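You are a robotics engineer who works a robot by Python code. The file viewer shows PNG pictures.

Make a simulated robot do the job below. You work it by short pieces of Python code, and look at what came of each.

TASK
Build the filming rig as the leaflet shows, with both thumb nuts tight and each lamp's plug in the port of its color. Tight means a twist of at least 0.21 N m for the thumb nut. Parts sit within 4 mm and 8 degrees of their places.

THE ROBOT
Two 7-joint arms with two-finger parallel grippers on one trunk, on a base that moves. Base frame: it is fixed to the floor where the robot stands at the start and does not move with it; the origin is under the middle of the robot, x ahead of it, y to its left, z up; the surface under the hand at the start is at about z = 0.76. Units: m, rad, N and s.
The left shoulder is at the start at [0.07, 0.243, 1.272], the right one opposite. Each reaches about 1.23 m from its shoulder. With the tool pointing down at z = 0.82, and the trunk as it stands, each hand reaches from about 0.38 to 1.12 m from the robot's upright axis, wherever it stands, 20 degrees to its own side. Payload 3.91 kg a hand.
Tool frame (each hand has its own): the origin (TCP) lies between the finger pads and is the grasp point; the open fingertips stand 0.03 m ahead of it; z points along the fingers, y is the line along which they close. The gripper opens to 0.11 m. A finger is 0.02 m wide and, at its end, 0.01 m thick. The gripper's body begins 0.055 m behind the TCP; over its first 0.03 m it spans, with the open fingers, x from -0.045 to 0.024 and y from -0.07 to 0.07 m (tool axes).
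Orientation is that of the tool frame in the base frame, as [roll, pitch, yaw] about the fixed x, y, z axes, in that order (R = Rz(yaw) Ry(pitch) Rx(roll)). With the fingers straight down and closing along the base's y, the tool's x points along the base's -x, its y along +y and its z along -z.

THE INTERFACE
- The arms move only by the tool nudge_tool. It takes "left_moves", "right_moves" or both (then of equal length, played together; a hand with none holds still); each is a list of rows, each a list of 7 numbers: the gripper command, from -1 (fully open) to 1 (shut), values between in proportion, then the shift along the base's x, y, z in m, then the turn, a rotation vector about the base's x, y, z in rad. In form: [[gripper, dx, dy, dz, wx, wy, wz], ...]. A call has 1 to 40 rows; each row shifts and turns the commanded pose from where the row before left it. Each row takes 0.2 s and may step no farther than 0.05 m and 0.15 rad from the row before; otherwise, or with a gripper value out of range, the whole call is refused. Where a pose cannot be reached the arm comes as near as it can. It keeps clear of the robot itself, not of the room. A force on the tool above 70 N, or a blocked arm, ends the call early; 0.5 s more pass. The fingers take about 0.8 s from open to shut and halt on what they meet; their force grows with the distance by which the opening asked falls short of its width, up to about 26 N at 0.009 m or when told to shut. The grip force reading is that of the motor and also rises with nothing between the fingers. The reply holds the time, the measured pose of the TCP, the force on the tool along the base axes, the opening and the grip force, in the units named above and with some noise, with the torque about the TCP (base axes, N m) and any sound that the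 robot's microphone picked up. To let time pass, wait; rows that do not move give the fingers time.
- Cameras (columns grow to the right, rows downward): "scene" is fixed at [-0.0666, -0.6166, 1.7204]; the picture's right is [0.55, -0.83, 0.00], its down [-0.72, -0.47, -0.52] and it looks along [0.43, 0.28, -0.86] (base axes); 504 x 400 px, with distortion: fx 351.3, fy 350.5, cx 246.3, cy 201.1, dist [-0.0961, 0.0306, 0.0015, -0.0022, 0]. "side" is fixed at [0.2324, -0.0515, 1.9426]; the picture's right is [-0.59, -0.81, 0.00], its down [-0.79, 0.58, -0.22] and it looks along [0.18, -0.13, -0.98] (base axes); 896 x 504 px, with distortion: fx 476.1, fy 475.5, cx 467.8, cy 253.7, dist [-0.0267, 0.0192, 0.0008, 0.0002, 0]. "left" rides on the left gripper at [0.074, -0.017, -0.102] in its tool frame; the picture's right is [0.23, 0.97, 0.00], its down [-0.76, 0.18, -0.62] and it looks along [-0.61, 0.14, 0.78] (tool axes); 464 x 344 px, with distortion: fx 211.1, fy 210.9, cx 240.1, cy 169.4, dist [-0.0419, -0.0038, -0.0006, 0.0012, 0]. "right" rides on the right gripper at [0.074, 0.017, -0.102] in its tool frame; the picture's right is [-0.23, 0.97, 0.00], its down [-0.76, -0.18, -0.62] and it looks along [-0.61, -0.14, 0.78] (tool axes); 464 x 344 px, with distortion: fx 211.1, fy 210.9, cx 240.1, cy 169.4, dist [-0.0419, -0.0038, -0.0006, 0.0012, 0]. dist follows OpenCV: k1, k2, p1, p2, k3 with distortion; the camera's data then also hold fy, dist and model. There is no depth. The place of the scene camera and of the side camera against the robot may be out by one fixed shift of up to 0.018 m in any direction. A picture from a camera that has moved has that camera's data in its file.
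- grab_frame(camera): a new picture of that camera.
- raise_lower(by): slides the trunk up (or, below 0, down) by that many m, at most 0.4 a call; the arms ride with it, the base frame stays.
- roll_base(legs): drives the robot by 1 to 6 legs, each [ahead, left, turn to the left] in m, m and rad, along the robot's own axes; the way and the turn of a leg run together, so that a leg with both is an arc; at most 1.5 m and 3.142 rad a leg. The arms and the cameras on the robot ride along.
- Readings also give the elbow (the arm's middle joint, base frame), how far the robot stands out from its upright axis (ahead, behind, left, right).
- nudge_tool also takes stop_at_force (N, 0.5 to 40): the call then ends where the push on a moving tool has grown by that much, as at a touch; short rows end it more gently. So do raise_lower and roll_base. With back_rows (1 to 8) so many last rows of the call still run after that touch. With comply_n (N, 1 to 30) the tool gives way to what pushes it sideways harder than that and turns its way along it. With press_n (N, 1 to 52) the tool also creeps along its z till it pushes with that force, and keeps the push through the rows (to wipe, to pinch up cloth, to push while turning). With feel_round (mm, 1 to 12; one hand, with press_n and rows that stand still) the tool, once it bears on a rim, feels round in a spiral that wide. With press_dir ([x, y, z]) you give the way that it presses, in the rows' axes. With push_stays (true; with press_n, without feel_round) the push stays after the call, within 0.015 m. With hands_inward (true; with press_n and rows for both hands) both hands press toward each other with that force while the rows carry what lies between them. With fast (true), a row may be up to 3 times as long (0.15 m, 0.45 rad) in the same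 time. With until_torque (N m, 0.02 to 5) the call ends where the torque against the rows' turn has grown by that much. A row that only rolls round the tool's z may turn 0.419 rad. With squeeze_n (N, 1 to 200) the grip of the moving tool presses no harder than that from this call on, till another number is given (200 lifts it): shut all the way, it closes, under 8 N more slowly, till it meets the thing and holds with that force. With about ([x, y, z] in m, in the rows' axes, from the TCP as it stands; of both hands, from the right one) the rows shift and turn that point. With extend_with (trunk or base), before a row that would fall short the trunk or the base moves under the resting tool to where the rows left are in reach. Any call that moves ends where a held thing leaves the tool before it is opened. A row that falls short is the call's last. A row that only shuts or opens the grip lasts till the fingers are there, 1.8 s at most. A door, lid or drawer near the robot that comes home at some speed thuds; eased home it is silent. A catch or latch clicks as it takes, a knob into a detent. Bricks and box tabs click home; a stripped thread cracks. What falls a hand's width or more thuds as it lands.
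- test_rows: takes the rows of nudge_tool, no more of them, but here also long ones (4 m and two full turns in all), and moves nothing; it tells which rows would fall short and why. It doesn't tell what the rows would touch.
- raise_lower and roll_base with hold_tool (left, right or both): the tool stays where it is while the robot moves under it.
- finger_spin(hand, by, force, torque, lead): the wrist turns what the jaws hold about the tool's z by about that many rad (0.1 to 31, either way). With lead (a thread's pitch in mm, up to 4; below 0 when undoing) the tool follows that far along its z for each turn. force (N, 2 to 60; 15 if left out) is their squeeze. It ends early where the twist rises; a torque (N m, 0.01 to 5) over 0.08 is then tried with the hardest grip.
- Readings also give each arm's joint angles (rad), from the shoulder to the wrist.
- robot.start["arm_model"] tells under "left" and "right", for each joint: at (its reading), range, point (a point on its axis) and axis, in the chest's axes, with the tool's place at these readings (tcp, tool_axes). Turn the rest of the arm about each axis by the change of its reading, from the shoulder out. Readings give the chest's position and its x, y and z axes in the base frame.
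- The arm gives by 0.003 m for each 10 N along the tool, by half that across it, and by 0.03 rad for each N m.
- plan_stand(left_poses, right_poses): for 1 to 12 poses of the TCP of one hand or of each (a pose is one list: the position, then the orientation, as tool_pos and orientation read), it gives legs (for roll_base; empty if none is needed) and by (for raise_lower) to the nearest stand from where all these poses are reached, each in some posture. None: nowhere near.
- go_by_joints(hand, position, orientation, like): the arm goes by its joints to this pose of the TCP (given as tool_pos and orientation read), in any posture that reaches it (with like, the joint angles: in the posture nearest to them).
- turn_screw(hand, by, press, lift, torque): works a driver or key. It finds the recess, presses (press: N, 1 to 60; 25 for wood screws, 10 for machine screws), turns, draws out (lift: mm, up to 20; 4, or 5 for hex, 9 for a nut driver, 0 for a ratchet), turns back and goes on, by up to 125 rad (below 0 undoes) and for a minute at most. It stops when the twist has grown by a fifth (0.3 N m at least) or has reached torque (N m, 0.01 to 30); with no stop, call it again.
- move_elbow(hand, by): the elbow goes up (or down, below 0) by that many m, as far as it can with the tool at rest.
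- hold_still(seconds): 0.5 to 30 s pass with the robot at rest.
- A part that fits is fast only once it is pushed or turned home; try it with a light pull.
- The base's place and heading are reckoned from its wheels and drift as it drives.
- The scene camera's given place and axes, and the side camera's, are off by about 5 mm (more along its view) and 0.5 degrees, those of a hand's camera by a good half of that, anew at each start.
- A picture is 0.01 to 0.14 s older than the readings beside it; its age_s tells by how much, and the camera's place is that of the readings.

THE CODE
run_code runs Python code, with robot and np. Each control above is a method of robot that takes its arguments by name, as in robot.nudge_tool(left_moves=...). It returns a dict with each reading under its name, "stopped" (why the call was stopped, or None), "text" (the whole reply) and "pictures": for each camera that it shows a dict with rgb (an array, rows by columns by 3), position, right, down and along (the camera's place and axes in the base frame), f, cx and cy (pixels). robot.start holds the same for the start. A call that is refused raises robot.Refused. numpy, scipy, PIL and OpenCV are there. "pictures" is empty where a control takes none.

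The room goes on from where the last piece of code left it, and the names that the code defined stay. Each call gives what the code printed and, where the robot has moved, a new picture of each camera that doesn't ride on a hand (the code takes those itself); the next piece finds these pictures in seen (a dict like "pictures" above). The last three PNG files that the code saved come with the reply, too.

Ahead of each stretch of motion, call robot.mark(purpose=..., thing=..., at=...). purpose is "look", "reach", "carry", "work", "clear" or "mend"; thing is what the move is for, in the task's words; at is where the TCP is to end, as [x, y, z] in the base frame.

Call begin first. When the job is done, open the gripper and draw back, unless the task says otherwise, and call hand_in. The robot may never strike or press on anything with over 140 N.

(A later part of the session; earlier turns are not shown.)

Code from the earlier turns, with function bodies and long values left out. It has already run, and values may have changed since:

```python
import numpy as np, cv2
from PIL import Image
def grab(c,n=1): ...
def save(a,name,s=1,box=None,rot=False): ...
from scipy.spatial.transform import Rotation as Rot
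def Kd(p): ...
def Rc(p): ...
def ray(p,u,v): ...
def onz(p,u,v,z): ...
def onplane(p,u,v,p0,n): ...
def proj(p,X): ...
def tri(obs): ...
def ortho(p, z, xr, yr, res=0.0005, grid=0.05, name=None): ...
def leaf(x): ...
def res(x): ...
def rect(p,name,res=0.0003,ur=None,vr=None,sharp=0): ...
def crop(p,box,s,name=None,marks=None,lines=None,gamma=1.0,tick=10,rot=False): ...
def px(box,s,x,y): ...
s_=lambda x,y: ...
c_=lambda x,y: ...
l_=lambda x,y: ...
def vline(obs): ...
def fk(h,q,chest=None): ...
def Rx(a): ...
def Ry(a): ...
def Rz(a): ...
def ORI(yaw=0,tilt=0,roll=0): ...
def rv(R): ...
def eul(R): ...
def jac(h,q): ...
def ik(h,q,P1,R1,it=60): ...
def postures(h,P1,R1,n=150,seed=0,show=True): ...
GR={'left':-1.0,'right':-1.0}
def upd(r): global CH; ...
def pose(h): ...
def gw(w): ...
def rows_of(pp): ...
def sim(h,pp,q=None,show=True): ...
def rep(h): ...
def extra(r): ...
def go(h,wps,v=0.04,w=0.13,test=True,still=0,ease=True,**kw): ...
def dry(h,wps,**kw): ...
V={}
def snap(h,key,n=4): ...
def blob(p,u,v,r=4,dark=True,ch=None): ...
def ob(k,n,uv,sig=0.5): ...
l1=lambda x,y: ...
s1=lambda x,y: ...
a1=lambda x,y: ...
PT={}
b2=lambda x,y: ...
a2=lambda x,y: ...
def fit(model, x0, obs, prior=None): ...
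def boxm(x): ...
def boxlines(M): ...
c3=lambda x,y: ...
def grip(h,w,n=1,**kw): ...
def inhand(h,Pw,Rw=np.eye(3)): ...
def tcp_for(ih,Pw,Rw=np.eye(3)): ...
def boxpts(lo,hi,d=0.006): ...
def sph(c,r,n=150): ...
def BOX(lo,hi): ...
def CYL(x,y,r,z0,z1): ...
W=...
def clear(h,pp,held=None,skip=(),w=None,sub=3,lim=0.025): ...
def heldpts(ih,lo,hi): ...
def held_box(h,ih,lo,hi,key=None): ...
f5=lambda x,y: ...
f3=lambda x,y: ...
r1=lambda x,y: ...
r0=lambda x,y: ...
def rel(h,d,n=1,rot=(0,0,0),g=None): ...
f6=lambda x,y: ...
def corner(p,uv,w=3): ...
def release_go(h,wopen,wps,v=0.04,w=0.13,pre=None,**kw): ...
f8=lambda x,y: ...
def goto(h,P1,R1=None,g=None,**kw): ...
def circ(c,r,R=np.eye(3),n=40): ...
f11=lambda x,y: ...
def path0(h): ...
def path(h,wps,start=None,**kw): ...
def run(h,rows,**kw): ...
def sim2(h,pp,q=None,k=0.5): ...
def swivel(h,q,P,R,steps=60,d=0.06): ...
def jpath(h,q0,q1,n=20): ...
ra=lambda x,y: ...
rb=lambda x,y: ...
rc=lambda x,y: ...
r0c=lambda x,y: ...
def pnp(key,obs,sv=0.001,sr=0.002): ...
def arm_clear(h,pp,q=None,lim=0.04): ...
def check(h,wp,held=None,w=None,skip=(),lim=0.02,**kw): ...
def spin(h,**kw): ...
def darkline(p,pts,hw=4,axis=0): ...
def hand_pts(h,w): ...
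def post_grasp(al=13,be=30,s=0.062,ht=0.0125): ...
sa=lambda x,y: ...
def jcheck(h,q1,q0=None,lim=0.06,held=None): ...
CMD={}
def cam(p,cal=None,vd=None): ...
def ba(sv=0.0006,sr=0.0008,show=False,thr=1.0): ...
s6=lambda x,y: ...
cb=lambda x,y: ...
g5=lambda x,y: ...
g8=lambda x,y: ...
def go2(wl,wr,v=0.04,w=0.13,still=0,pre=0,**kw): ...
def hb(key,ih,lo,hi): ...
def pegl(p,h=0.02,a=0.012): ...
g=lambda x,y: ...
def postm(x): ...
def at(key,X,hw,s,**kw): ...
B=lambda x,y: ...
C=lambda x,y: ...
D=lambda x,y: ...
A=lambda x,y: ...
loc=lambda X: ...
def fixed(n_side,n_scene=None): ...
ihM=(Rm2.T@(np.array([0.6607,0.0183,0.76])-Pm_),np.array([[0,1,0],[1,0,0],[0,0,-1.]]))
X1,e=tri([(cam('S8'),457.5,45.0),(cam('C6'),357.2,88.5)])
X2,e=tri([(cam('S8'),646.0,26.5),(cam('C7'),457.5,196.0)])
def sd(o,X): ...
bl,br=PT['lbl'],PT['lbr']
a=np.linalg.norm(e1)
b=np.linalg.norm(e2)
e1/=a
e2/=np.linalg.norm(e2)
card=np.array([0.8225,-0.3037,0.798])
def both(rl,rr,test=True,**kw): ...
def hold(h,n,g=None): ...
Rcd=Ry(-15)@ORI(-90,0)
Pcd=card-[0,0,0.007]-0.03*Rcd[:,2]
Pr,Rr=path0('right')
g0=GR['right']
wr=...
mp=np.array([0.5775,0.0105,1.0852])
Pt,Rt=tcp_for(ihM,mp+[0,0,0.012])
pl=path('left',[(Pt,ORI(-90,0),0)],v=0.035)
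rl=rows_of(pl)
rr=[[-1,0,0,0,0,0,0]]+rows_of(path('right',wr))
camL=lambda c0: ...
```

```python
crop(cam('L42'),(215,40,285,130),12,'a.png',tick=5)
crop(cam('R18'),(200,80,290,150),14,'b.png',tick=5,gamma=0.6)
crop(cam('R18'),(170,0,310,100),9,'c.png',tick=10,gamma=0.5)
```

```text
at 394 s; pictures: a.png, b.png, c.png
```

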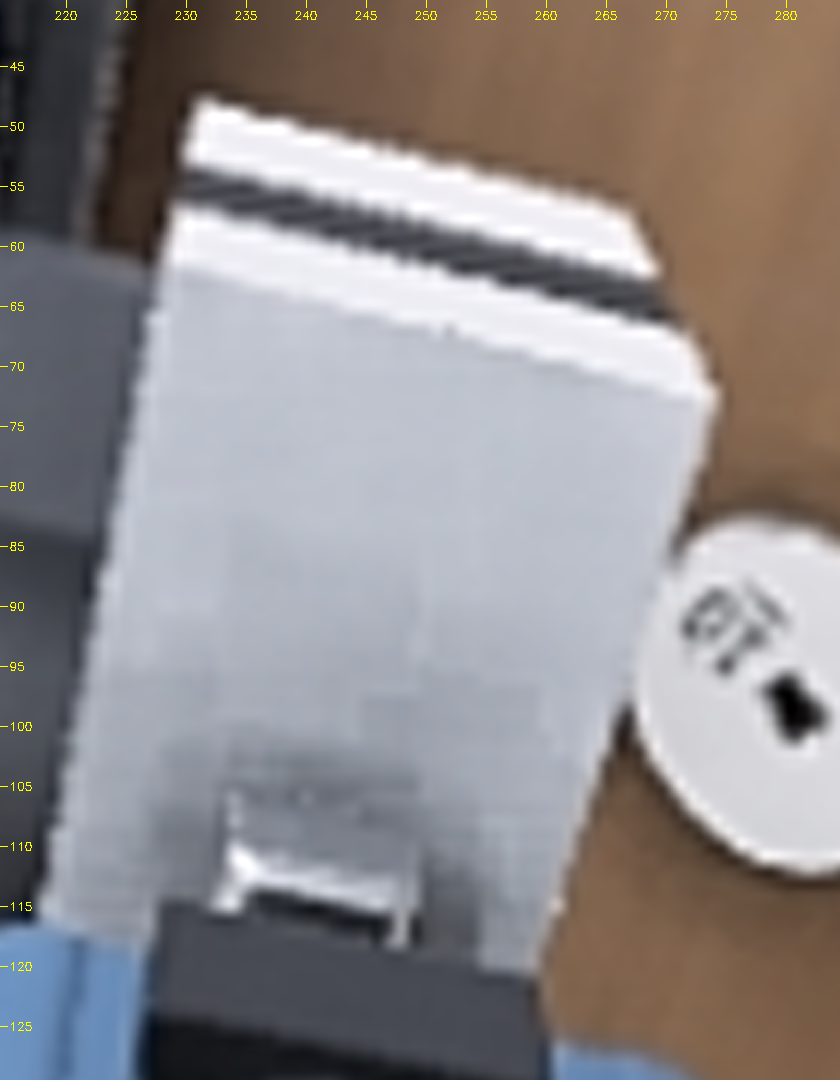

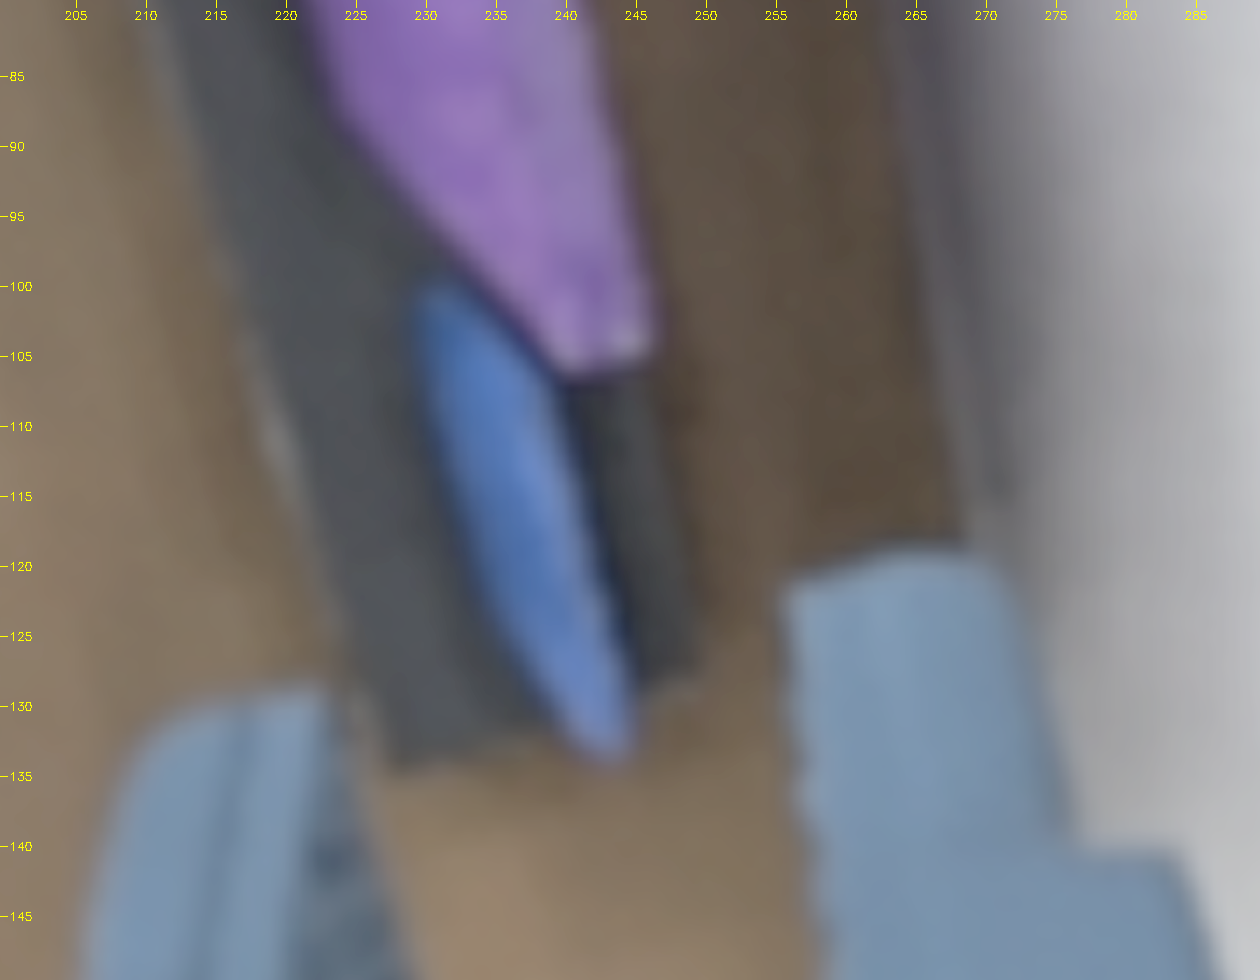

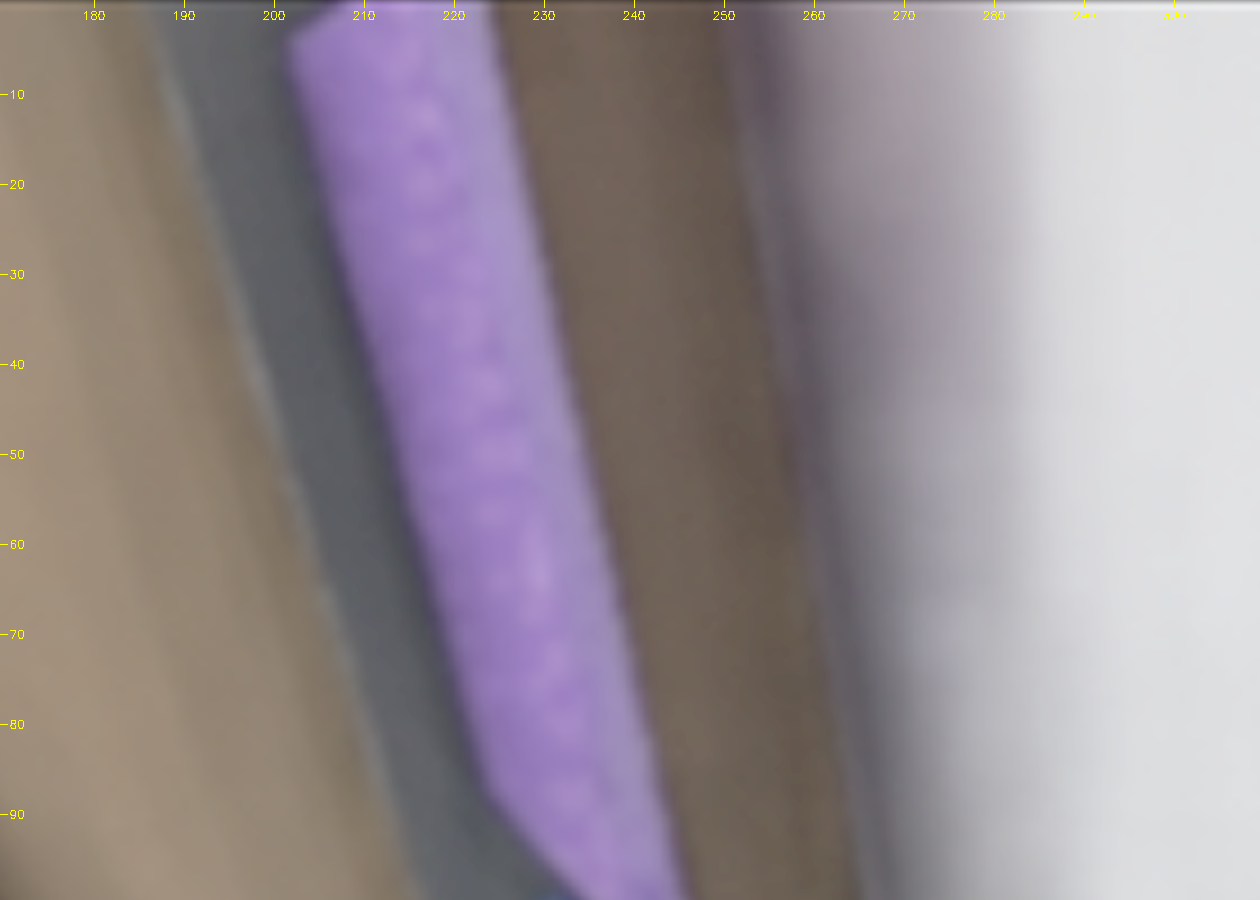

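```python
c=cam('L42')
for nm,uv,z in[('tl',(228.4,61.3),1.0732),('tr',(274.6,73.2),1.0732),('bl',(231,47.6),1.0176),('br',(267.2,57.2),1.0176),('edgeL',(218,115),1.0732),('edgeR',(259.5,120),1.0732),('pegL',(233.4,109.8),1.0845),('pegR',(249.3,113),1.0845),('pegbL',(233.6,104.8),1.0732),('pegbR',(249.3,108.5),1.0732)]:
    print(nm,onz(c,*uv,z).round(4))
P,R=c['tcpc']; zb=(P+R@ihM[0])[2]; print('mic bottom',P+R@ihM[0])
for uv in[(227.9,114.2),(259.4,120.6)]: print(onz(c,*uv,zb).round(4))
c=cam('R18'); print('right',c['tcpc'][0],c['position'])
for nm,uv,z in[('cardFL',(241.3,134.3),0.798),('cardFR',(244.7,133.3),0.798),('cardNR',(239.5,107.5),0.798),('cardbN',(229.3,100.5),0.7754),('cardbF',(234.5,124.5),0.7754),('rackL',(227.3,134.8),0.7754),('rackR',(249.8,128.2),0.7754),('purFL',(239.7,106.8),0.823),('purFR',(246.4,105),0.823),('purbF',(223.3,87.5),0.7754),('purbN',(201.5,4.2),0.7754),('purR',(224.3,0),0.823),('tab',(263,80),0.76),('tab',(250,0),0.76),('rackL0',(186,0),0.7754)]:
    print(nm,onz(c,*uv,z).round(4))
```

```text
tl [0.5602 0.0464 1.0732]
tr [0.5942 0.0463 1.0732]
bl [0.5599 0.0467 1.0176]
br [0.5943 0.0466 1.0176]
edgeL [0.5599 0.005  1.0732]
edgeR [0.594  0.0085 1.0732]
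pegL [0.5704 0.017  1.0845]
pegR [0.5826 0.0172 1.0845]
pegbL [0.5704 0.0163 1.0732]
pegbR [0.5832 0.0162 1.0732]
mic bottom [0.5774 0.0098 1.1008]
[0.5665 0.0199 1.1008]
[0.5884 0.0203 1.1008]
right [ 0.8119 -0.3023  0.8593] [ 0.8018 -0.229   0.9605]
cardFL [ 0.824  -0.3175  0.798 ]
cardFR [ 0.8271 -0.3176  0.798 ]
cardNR [ 0.828  -0.2938  0.798 ]
cardbN [ 0.8242 -0.2937  0.7754]
cardbF [ 0.8231 -0.3174  0.7754]
rackL [ 0.8136 -0.3254  0.7754]
rackR [ 0.8368 -0.3263  0.7754]
purFL [ 0.8242 -0.2834  0.823 ]
purFR [ 0.829  -0.2836  0.823 ]
purbF [ 0.8221 -0.2813  0.7754]
purbN [ 0.8227 -0.2217  0.7754]
purR [ 0.8296 -0.2245  0.823 ]
tab [ 0.8624 -0.2901  0.76  ]
tab [ 0.8624 -0.2269  0.76  ]
rackL0 [ 0.8131 -0.2169  0.7754]
at 394 s; pictures: none, as the robot has not moved
```

```python
robot.mark(purpose='work',thing='press microphone onto the camera',at=[0.5768,0.0104,1.109])
rows=[[1,-0.0004,0.0008,-0.006,-0.002,0.002,0.002]]+[[1,0,0,-0.004,0,0,0]]*6
r=run('left',rows,stop_at_force=7)
P,R=pose('left'); print(P+R@ihM[0])
snap('left','L43'); P,R=cam('L43')['tcpc']; print(P+R@ihM[0])
crop(cam('L43'),(170,40,310,200),6,'a.png',lines=camL([0.5771,-0.0016])+hb('L43',ihM,[-0.0108,-0.0108,0],[0.0108,0.0108,0.014]),tick=20)
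```

```text
>> stopped in row 6 (left hand): the force on the tool changed by as much as was asked; the commanded pose now lies on the row's line, as far along as the tool got
left t 395.8 P [0.5775 0.0091 1.119 ] z [ 0.003  0.006 -1.   ] y [ 1.    -0.002  0.003] F [0.9, 1.4, 1.0] T [0.01, 0.01, -0.06] w 0.0209 gf 25.7
   q [1.148, 0.419, -1.41, 2.063, 1.21, -1.733, 0.012] el [0.5385, 0.5095, 1.2481] chest [0.0138, 0.0744, 1.4512]
   err mm [ 0.4 -1.7  0. ] mrad [ 8.  -4.6 -3.8]
[0.5776 0.0098 1.0832]
[0.5778 0.0103 1.083 ]
at 396 s; pictures: scene, side, a.png
```

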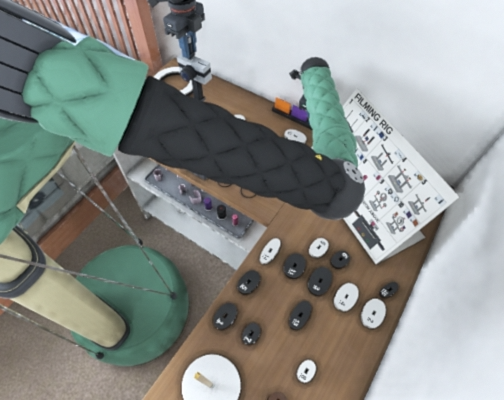

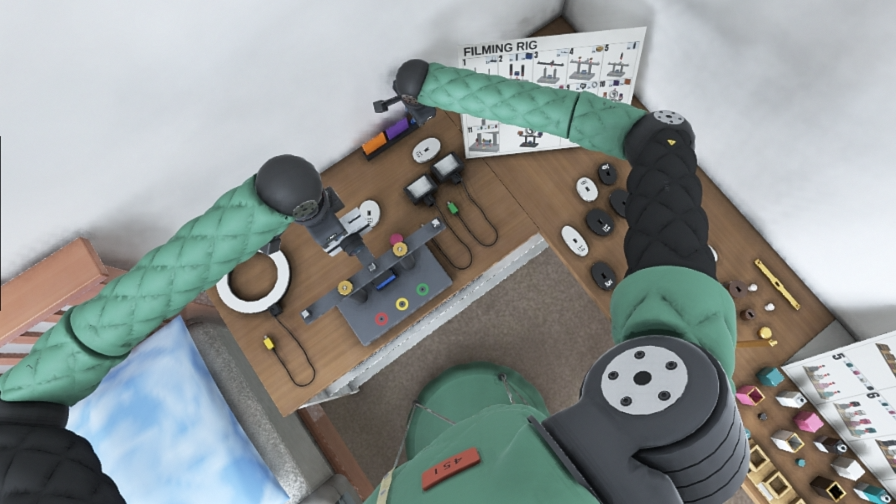

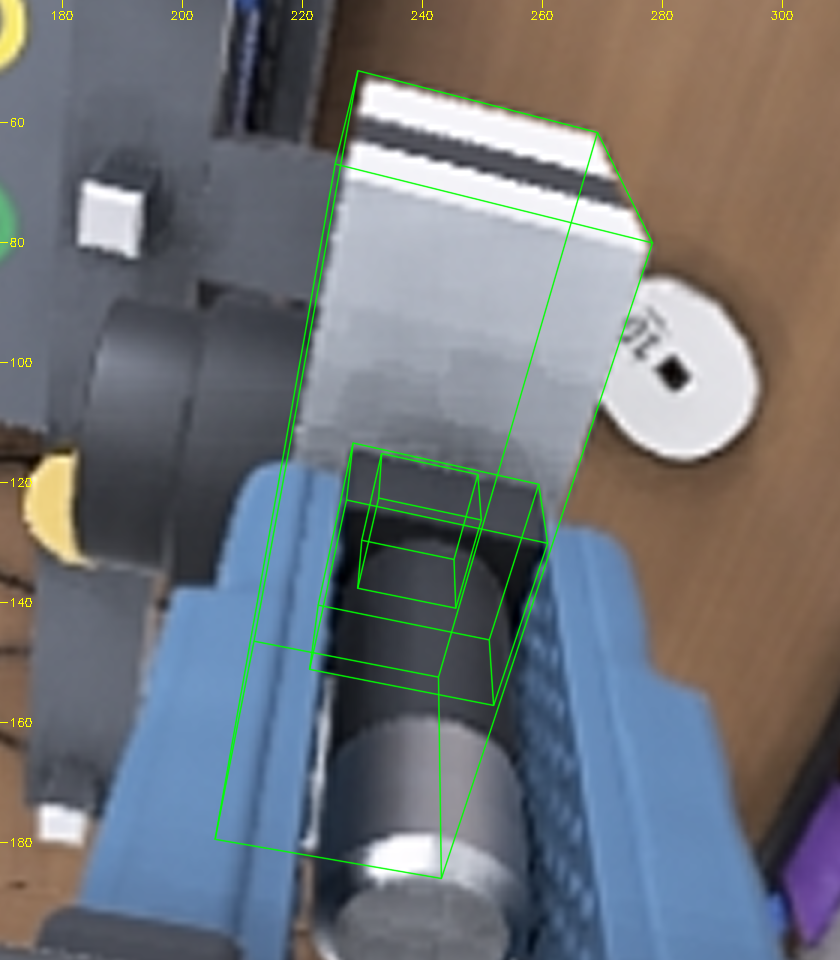

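```python
r=upd(robot.hold_still(seconds=0.5)); rep('left'); print(r.get('left_mean force'))
snap('left','L44'); c=cam('L44'); P,R=c['tcpc']; print(P+R@ihM[0])
crop(c,(205,40,290,130),11,'a.png',tick=5)
```

```text
left t 396.3 P [0.5774 0.0091 1.119 ] z [ 0.003  0.006 -1.   ] y [ 1.    -0.002  0.003] F [1.3, 0.7, -0.3] T [0.06, -0.01, -0.02] w 0.0209 gf 26.6
   q [1.148, 0.419, -1.41, 2.063, 1.21, -1.733, 0.012] el [0.5385, 0.5095, 1.2481] chest [0.0138, 0.0744, 1.4512]
[0.45, 1.24, 0.46]
[0.5778 0.0103 1.083 ]
at 396 s; pictures: scene, side, a.png
```

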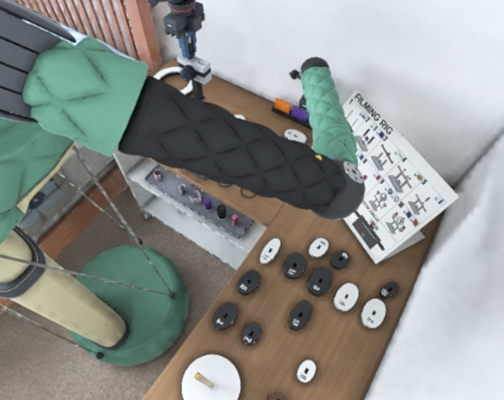

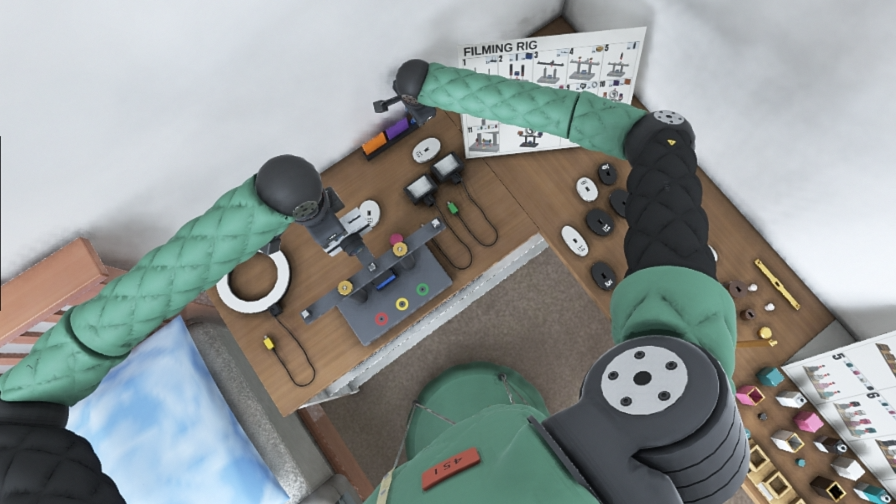

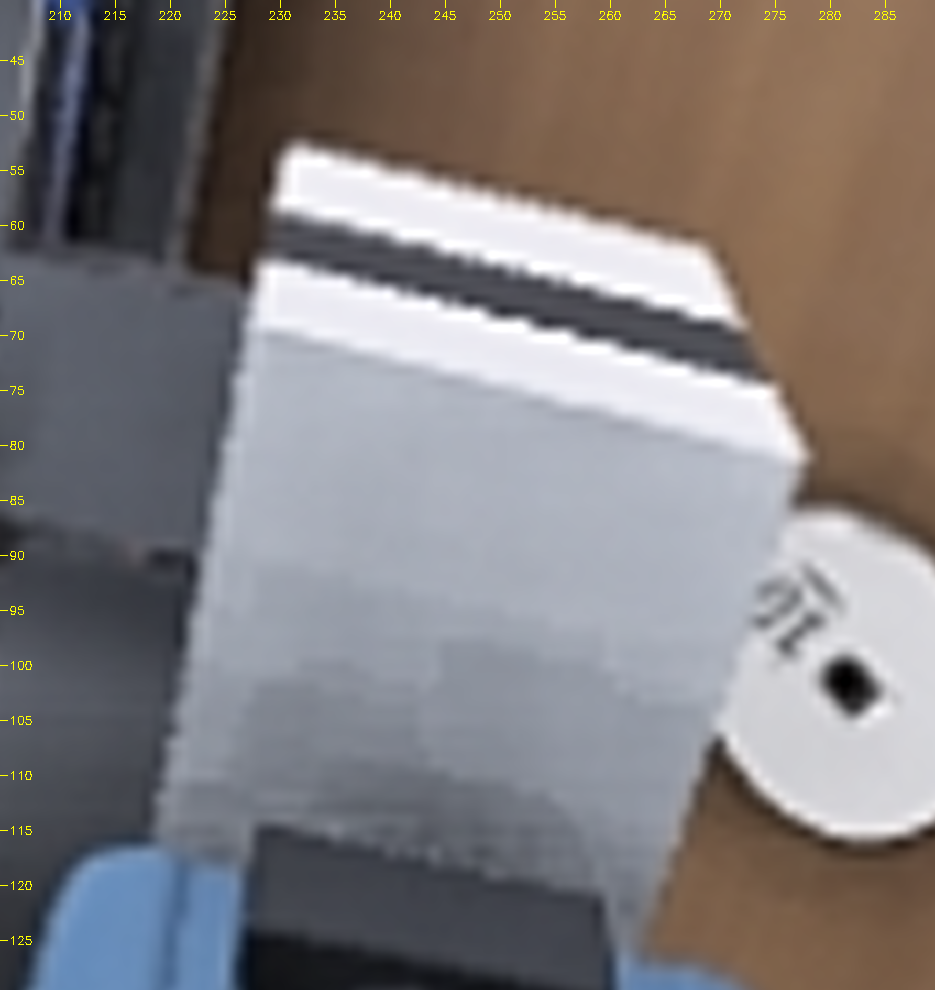

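```python
rows=[[1,0.0002,0.0007,-0.001,-0.002,0,0]]+[[1,0,0,-0.003,0,0,0]]*4
r=run('left',rows,stop_at_force=9)
P,R=pose('left'); print(P+R@ihM[0])
```

```text
>> stopped in row 5 (left hand): the force on the tool changed by as much as was asked; the commanded pose now lies on the row's line, as far along as the tool got
left t 398.1 P [0.5778 0.0099 1.1102] z [ 0.001  0.005 -1.   ] y [ 1.    -0.002  0.001] F [0.4, 0.7, -0.1] T [-0.02, -0.03, 0.0] w 0.0209 gf 25.9
   q [1.138, 0.422, -1.419, 2.058, 1.196, -1.723, 0.007] el [0.536, 0.5084, 1.2439] chest [0.0137, 0.0743, 1.4511]
   err mm [ 0.5 -1.6  0. ] mrad [ 9.  -2.6 -3.8]
[0.5779 0.0106 1.0744]
at 398 s; pictures: scene, side
```

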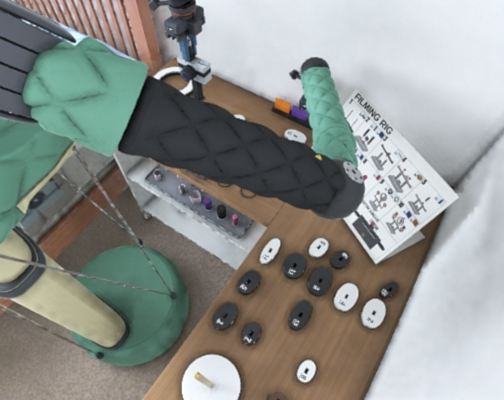

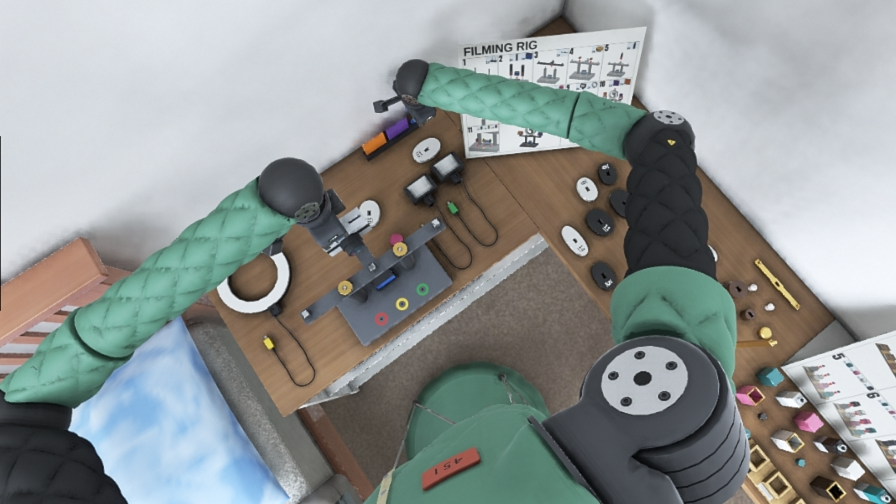

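```python
r=run('left',[[1,0,0,-0.002,0,0,0]]*3,stop_at_force=15)
P,R=pose('left'); print(P+R@ihM[0])
snap('left','L45'); c=cam('L45'); P,R=c['tcpc']; print(P+R@ihM[0])
crop(c,(190,40,300,210),6,'a.png',tick=10,lines=hb('L45',ihM,[-0.0108,-0.0108,0],[0.0108,0.0108,0.014]))
```

```text
left t 399.0 P [0.5778 0.0099 1.1101] z [ 0.001  0.005 -1.   ] y [ 1.    -0.002  0.001] F [-1.2, 1.9, 14.9] T [0.03, 0.13, -0.01] w 0.0209 gf 26.5
   q [1.138, 0.422, -1.419, 2.054, 1.196, -1.723, 0.003] el [0.536, 0.5084, 1.2439] chest [0.0116, 0.0766, 1.451]
   err mm [ 0.5 -1.6  5.9] mrad [ 9.  -2.6 -3.8]
[0.5779 0.0106 1.0743]
[0.577  0.011  1.0737]
at 399 s; pictures: scene, side, a.png
```

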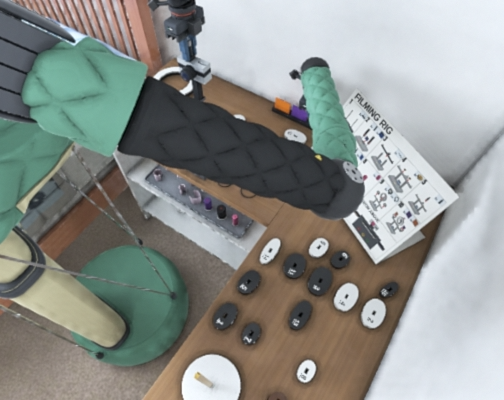

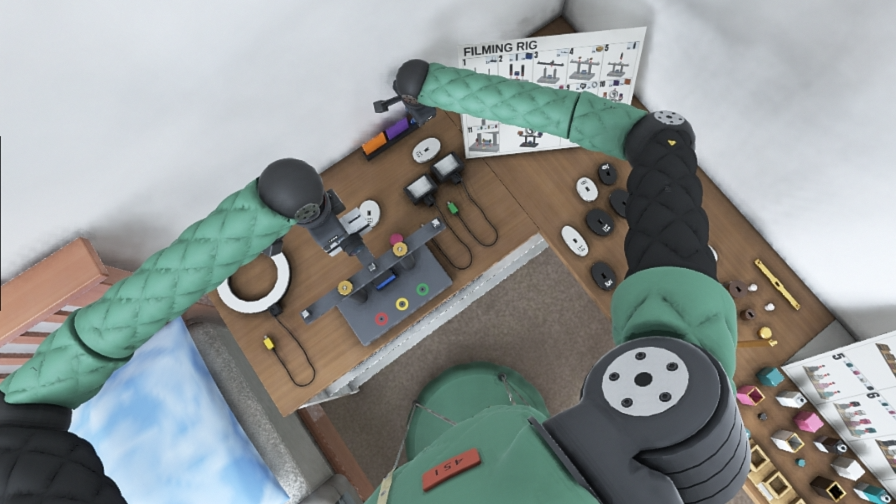

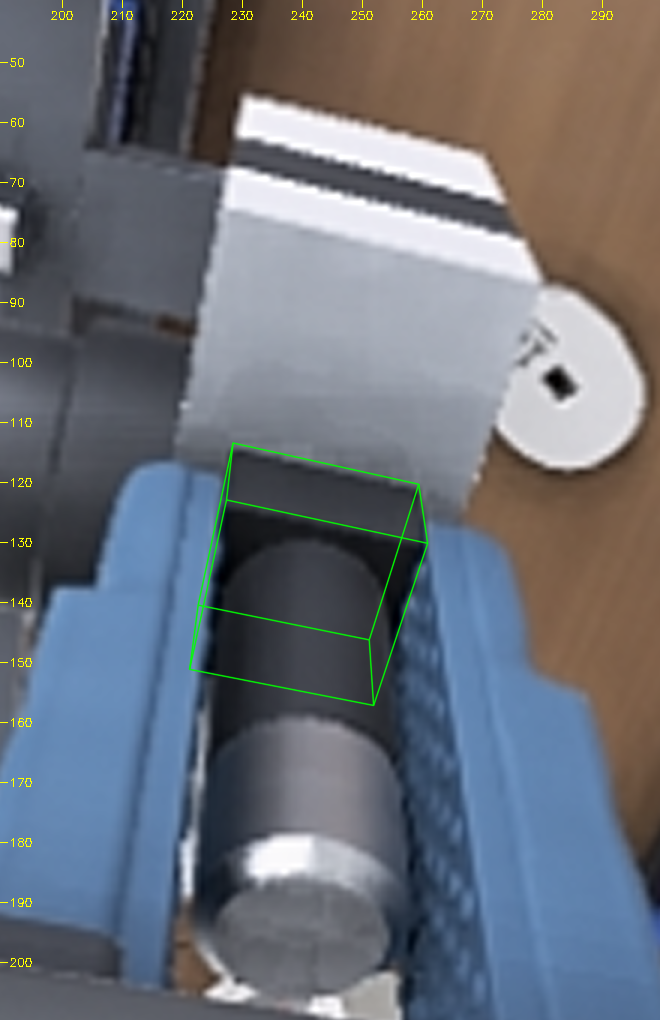

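```python
print(r['text'])
r=run('left',[[1,0,0,0.0055,0,0,0],[1,0,0,0.001,0,0,0]]+hold('left',3)); print(r.get('left_mean force'))
snap('left','L46'); c=cam('L46'); P,R=c['tcpc']; print(P+R@ihM[0])
Image.fromarray(np.hstack([crop(cam(k),(210,45,290,135),8,tick=10) for k in('L45','L46')])).save('a.png')
```

```text
t: 399.0
left_tool_pos: [0.5778, 0.0099, 1.1101]
left_orientation: [3.141, -0.005, 1.569]
left_force: [-1.2, 1.9, 14.9]
left_torque: [0.03, 0.13, -0.01]
left_grip_width: 0.0209
left_gripper_force: 26.5
left_joint angles: [1.138, 0.422, -1.419, 2.054, 1.196, -1.723, 0.003]
left_elbow: [0.536, 0.5084, 1.2439]
right_tool_pos: [0.8116, -0.3026, 0.8591]
right_orientation: [2.887, 0.001, 1.576]
right_force: [0.4, 0.5, 0.1]
right_torque: [0.0, -0.01, 0.02]
right_grip_width: 0.0215
right_gripper_force: 0.0
right_joint angles: [0.677, 0.826, -1.012, 1.522, 0.857, -1.173, 2.189]
right_elbow: [0.3279, -0.542, 1.1593]
left joints allow a turn about the tool's z of: [2.967, -3.142]
trunk travel left (down, up): [-0.897, 0.043]
robot x, y, heading: [-0.0029, 0.0735, -0.005]
stands out: [0.852, 0.27, 0.505, 0.718]
chest position: [0.0116, 0.0766, 1.451]
chest axes: [[1.0, -0.0023, -0.0083], [0.0023, 1.0, 0.0023], [0.0083, -0.0023, 1.0]]
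left t 400.1 P [0.5779 0.0107 1.1117] z [ 0.003  0.005 -1.   ] y [ 1.    -0.002  0.003] F [1.3, -0.4, -0.1] T [-0.01, -0.01, 0.01] w 0.0209 gf 26.0
   q [1.14, 0.422, -1.417, 2.061, 1.196, -1.724, 0.009] el [0.534, 0.5092, 1.2432] chest [0.014, 0.0744, 1.452]
   err mm [ 0.6 -0.8  1. ] mrad [ 9.  -4.6 -3.8]
[1.04, 0.26, -0.41]
[0.578  0.0115 1.076 ]
at 400 s; pictures: scene, side, a.png
```

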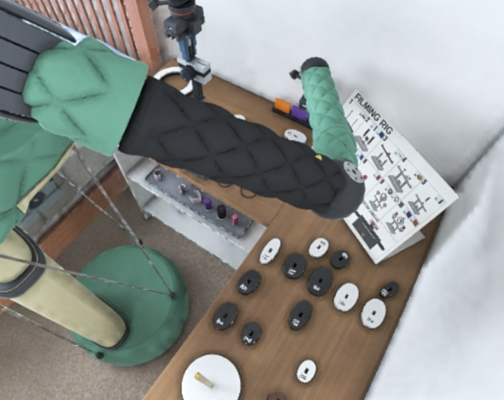

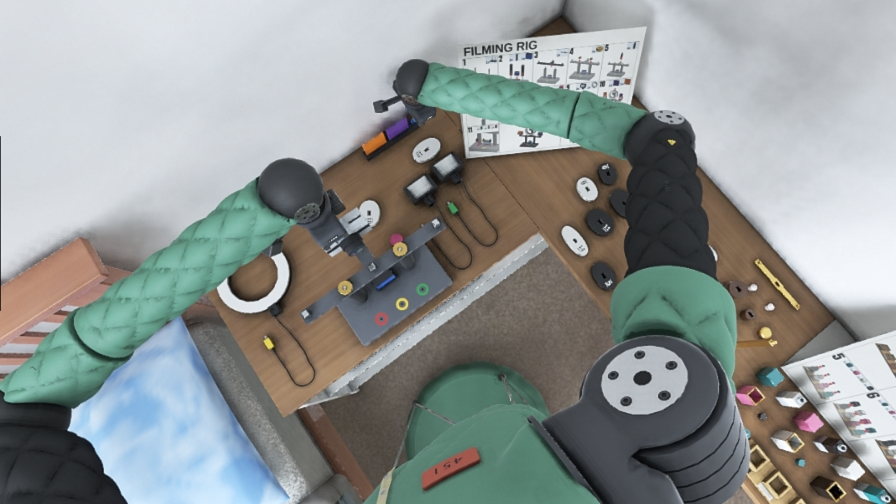

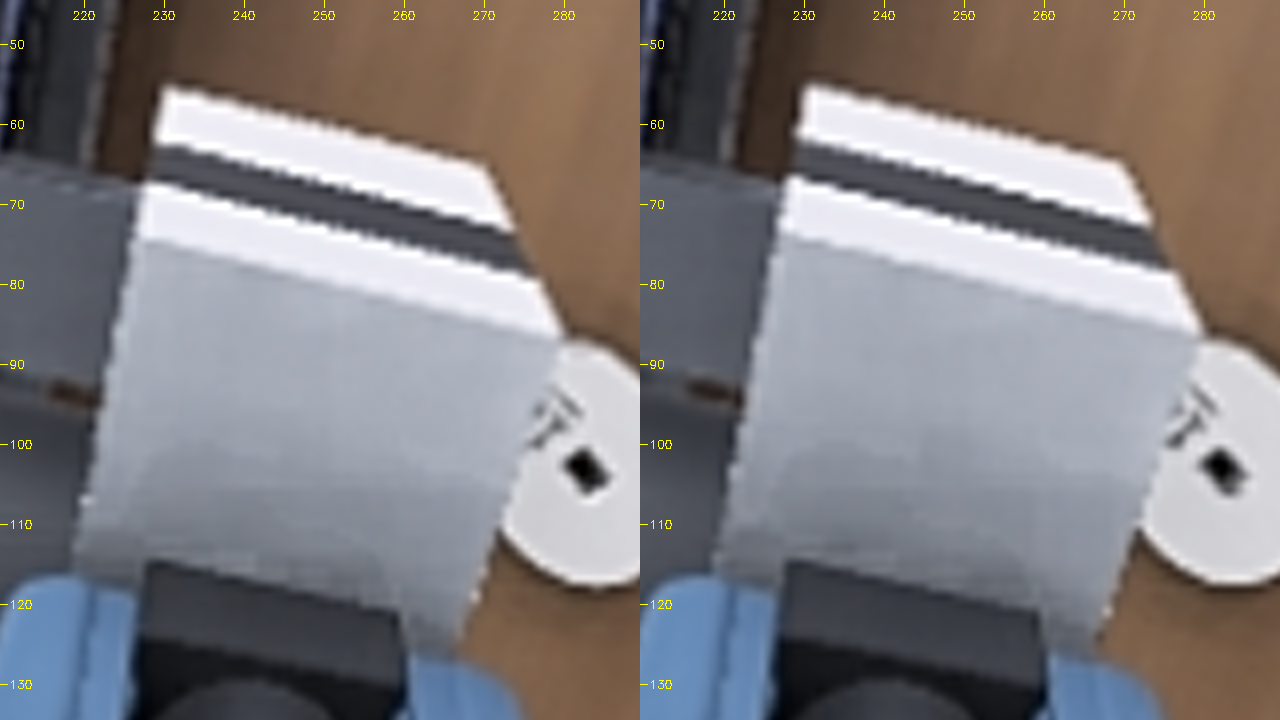

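```python
r=run('left',hold('left',5),press_n=25)
print(r['text'].split('\n')[-6:]); print(r.get('left_mean force'))
snap('left','L47'); c=cam('L47'); P,R=c['tcpc']; print(P+R@ihM[0])
Image.fromarray(np.hstack([crop(cam(k),(170,45,290,135),6,tick=10) for k in('L45','L47')])).save('a.png')
```

```text
left t 401.3 P [0.5775 0.0104 1.1092] z [ 0.005  0.002 -1.   ] y [ 1.    -0.001  0.005] F [0.4, 1.1, 23.8] T [0.03, 0.05, 0.0] w 0.0209 gf 27.0
   q [1.136, 0.422, -1.417, 2.054, 1.192, -1.721, 0.002] el [0.5343, 0.5068, 1.2414] chest [0.0107, 0.0757, 1.4511]
   err mm [0. 0. 0.] mrad [0. 0. 0.]
["left joints allow a turn about the tool's z of: [2.967, -3.142]", 'trunk travel left (down, up): [-0.897, 0.043]', 'robot x, y, heading: [-0.0029, 0.0736, -0.005]', 'stands out: [0.852, 0.27, 0.506, 0.717]', 'chest position: [0.0107, 0.0757, 1.4511]', 'chest axes: [[1.0, -0.0023, -0.0076], [0.0023, 1.0, 0.002], [0.0076, -0.002, 1.0]]']
[1.14, 1.39, 18.78]
[0.5776 0.0111 1.0736]
at 401 s; pictures: scene, side, a.png
```

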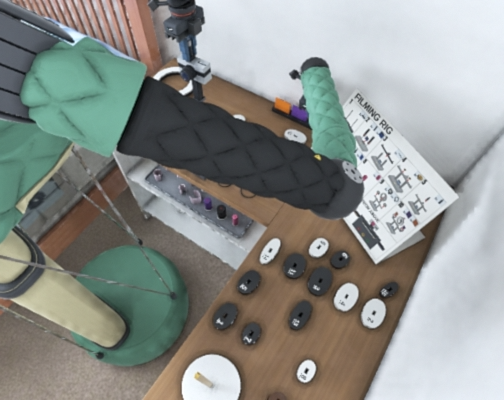

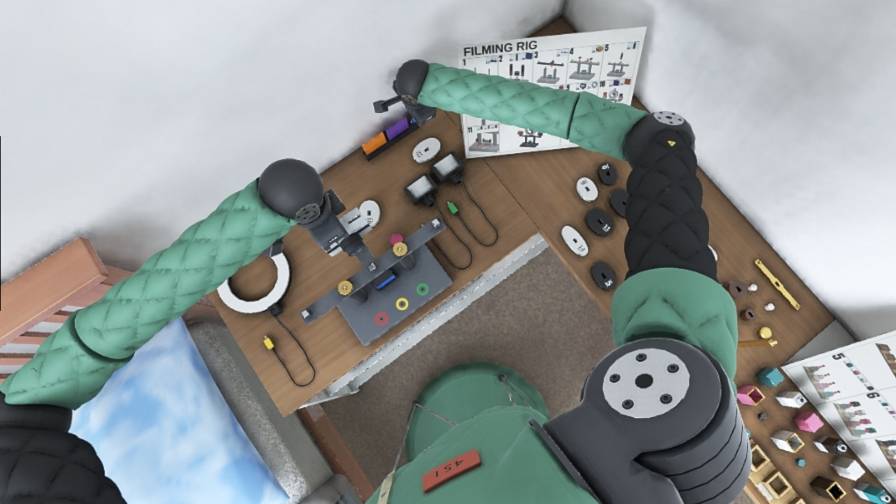

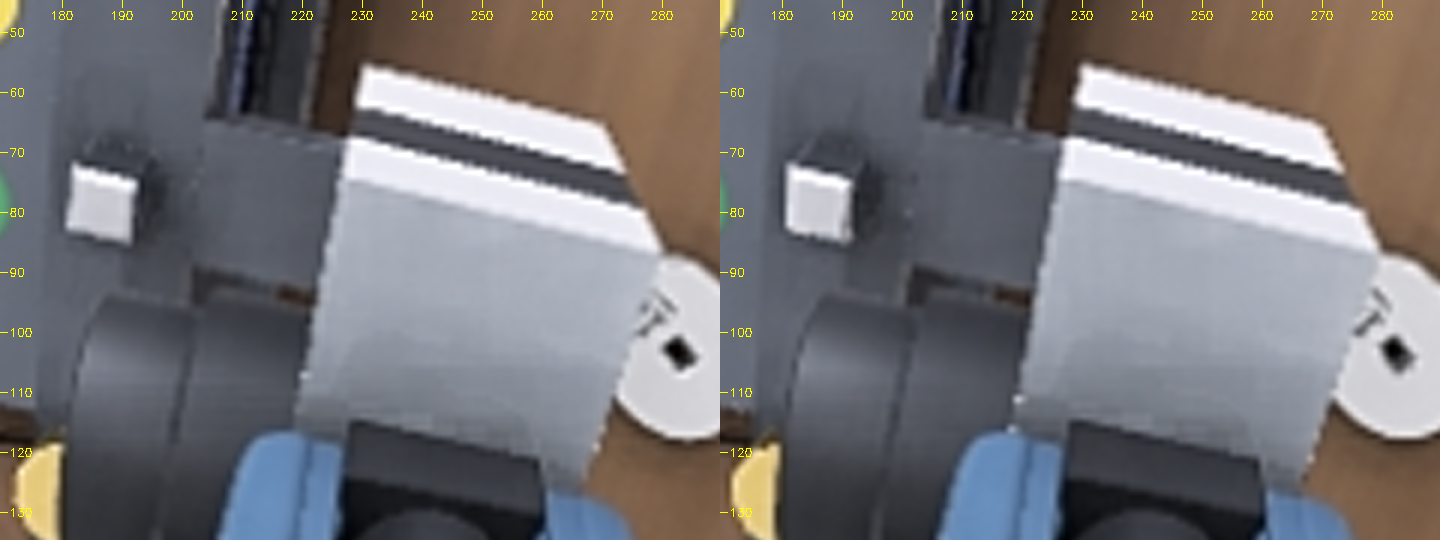

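```python
o=W['leaflet']; 
def leafview(key,u0,u1,v0,v1,s=4000):
    c=cam(key); us=np.linspace(u0,u1,int((u1-u0)*s)); vs=np.linspace(v1,v0,int((v1-v0)*s)); U,Vv=np.meshgrid(us,vs)
    X=o[1]+U[...,None]*o[3][:,0]+Vv[...,None]*o[3][:,1]; uv=proj(c,X).astype(np.float32)
    return cv2.remap(c['rgb'],uv[...,0],uv[...,1],cv2.INTER_CUBIC)
sc=[]
for k in V:
    try:
        c=cam(k); X=o[1]+np.array([[-0.09,0],[-0.08,0],[-0.09,0.01]])@o[3][:,:2].T; uv=proj(c,X)
        H,Wd=c['rgb'].shape[:2]
        if 0<uv[0,0]<Wd and 0<uv[0,1]<(H if V[k].get('hand') in('side','scene') else 190):
            sc.append((round(abs(np.cross(uv[1]-uv[0],uv[2]-uv[0]))**.5,1),k))
    except Exception as e: pass
print(sorted(sc,reverse=True)[:12])
ks=[k for _,k in sorted(sc,reverse=True)[:3]]
for k,n in zip(ks,'abc'): Image.fromarray(leafview(k,-0.215,0.215,-0.155,0.155,3400)).save(n+'.png')
```

```text
[(np.float64(7.1), 'R0'), (np.float64(5.2), 'R2'), (np.float64(5.1), 'R17'), (np.float64(5.1), 'R16'), (np.float64(4.8), 'R15'), (np.float64(3.9), 'S9'), (np.float64(3.9), 'S8'), (np.float64(3.9), 'S7'), (np.float64(3.9), 'S6'), (np.float64(3.9), 'S5'), (np.float64(3.9), 'S4'), (np.float64(3.9), 'S3')]
at 401 s; pictures: a.png, b.png, c.png
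```

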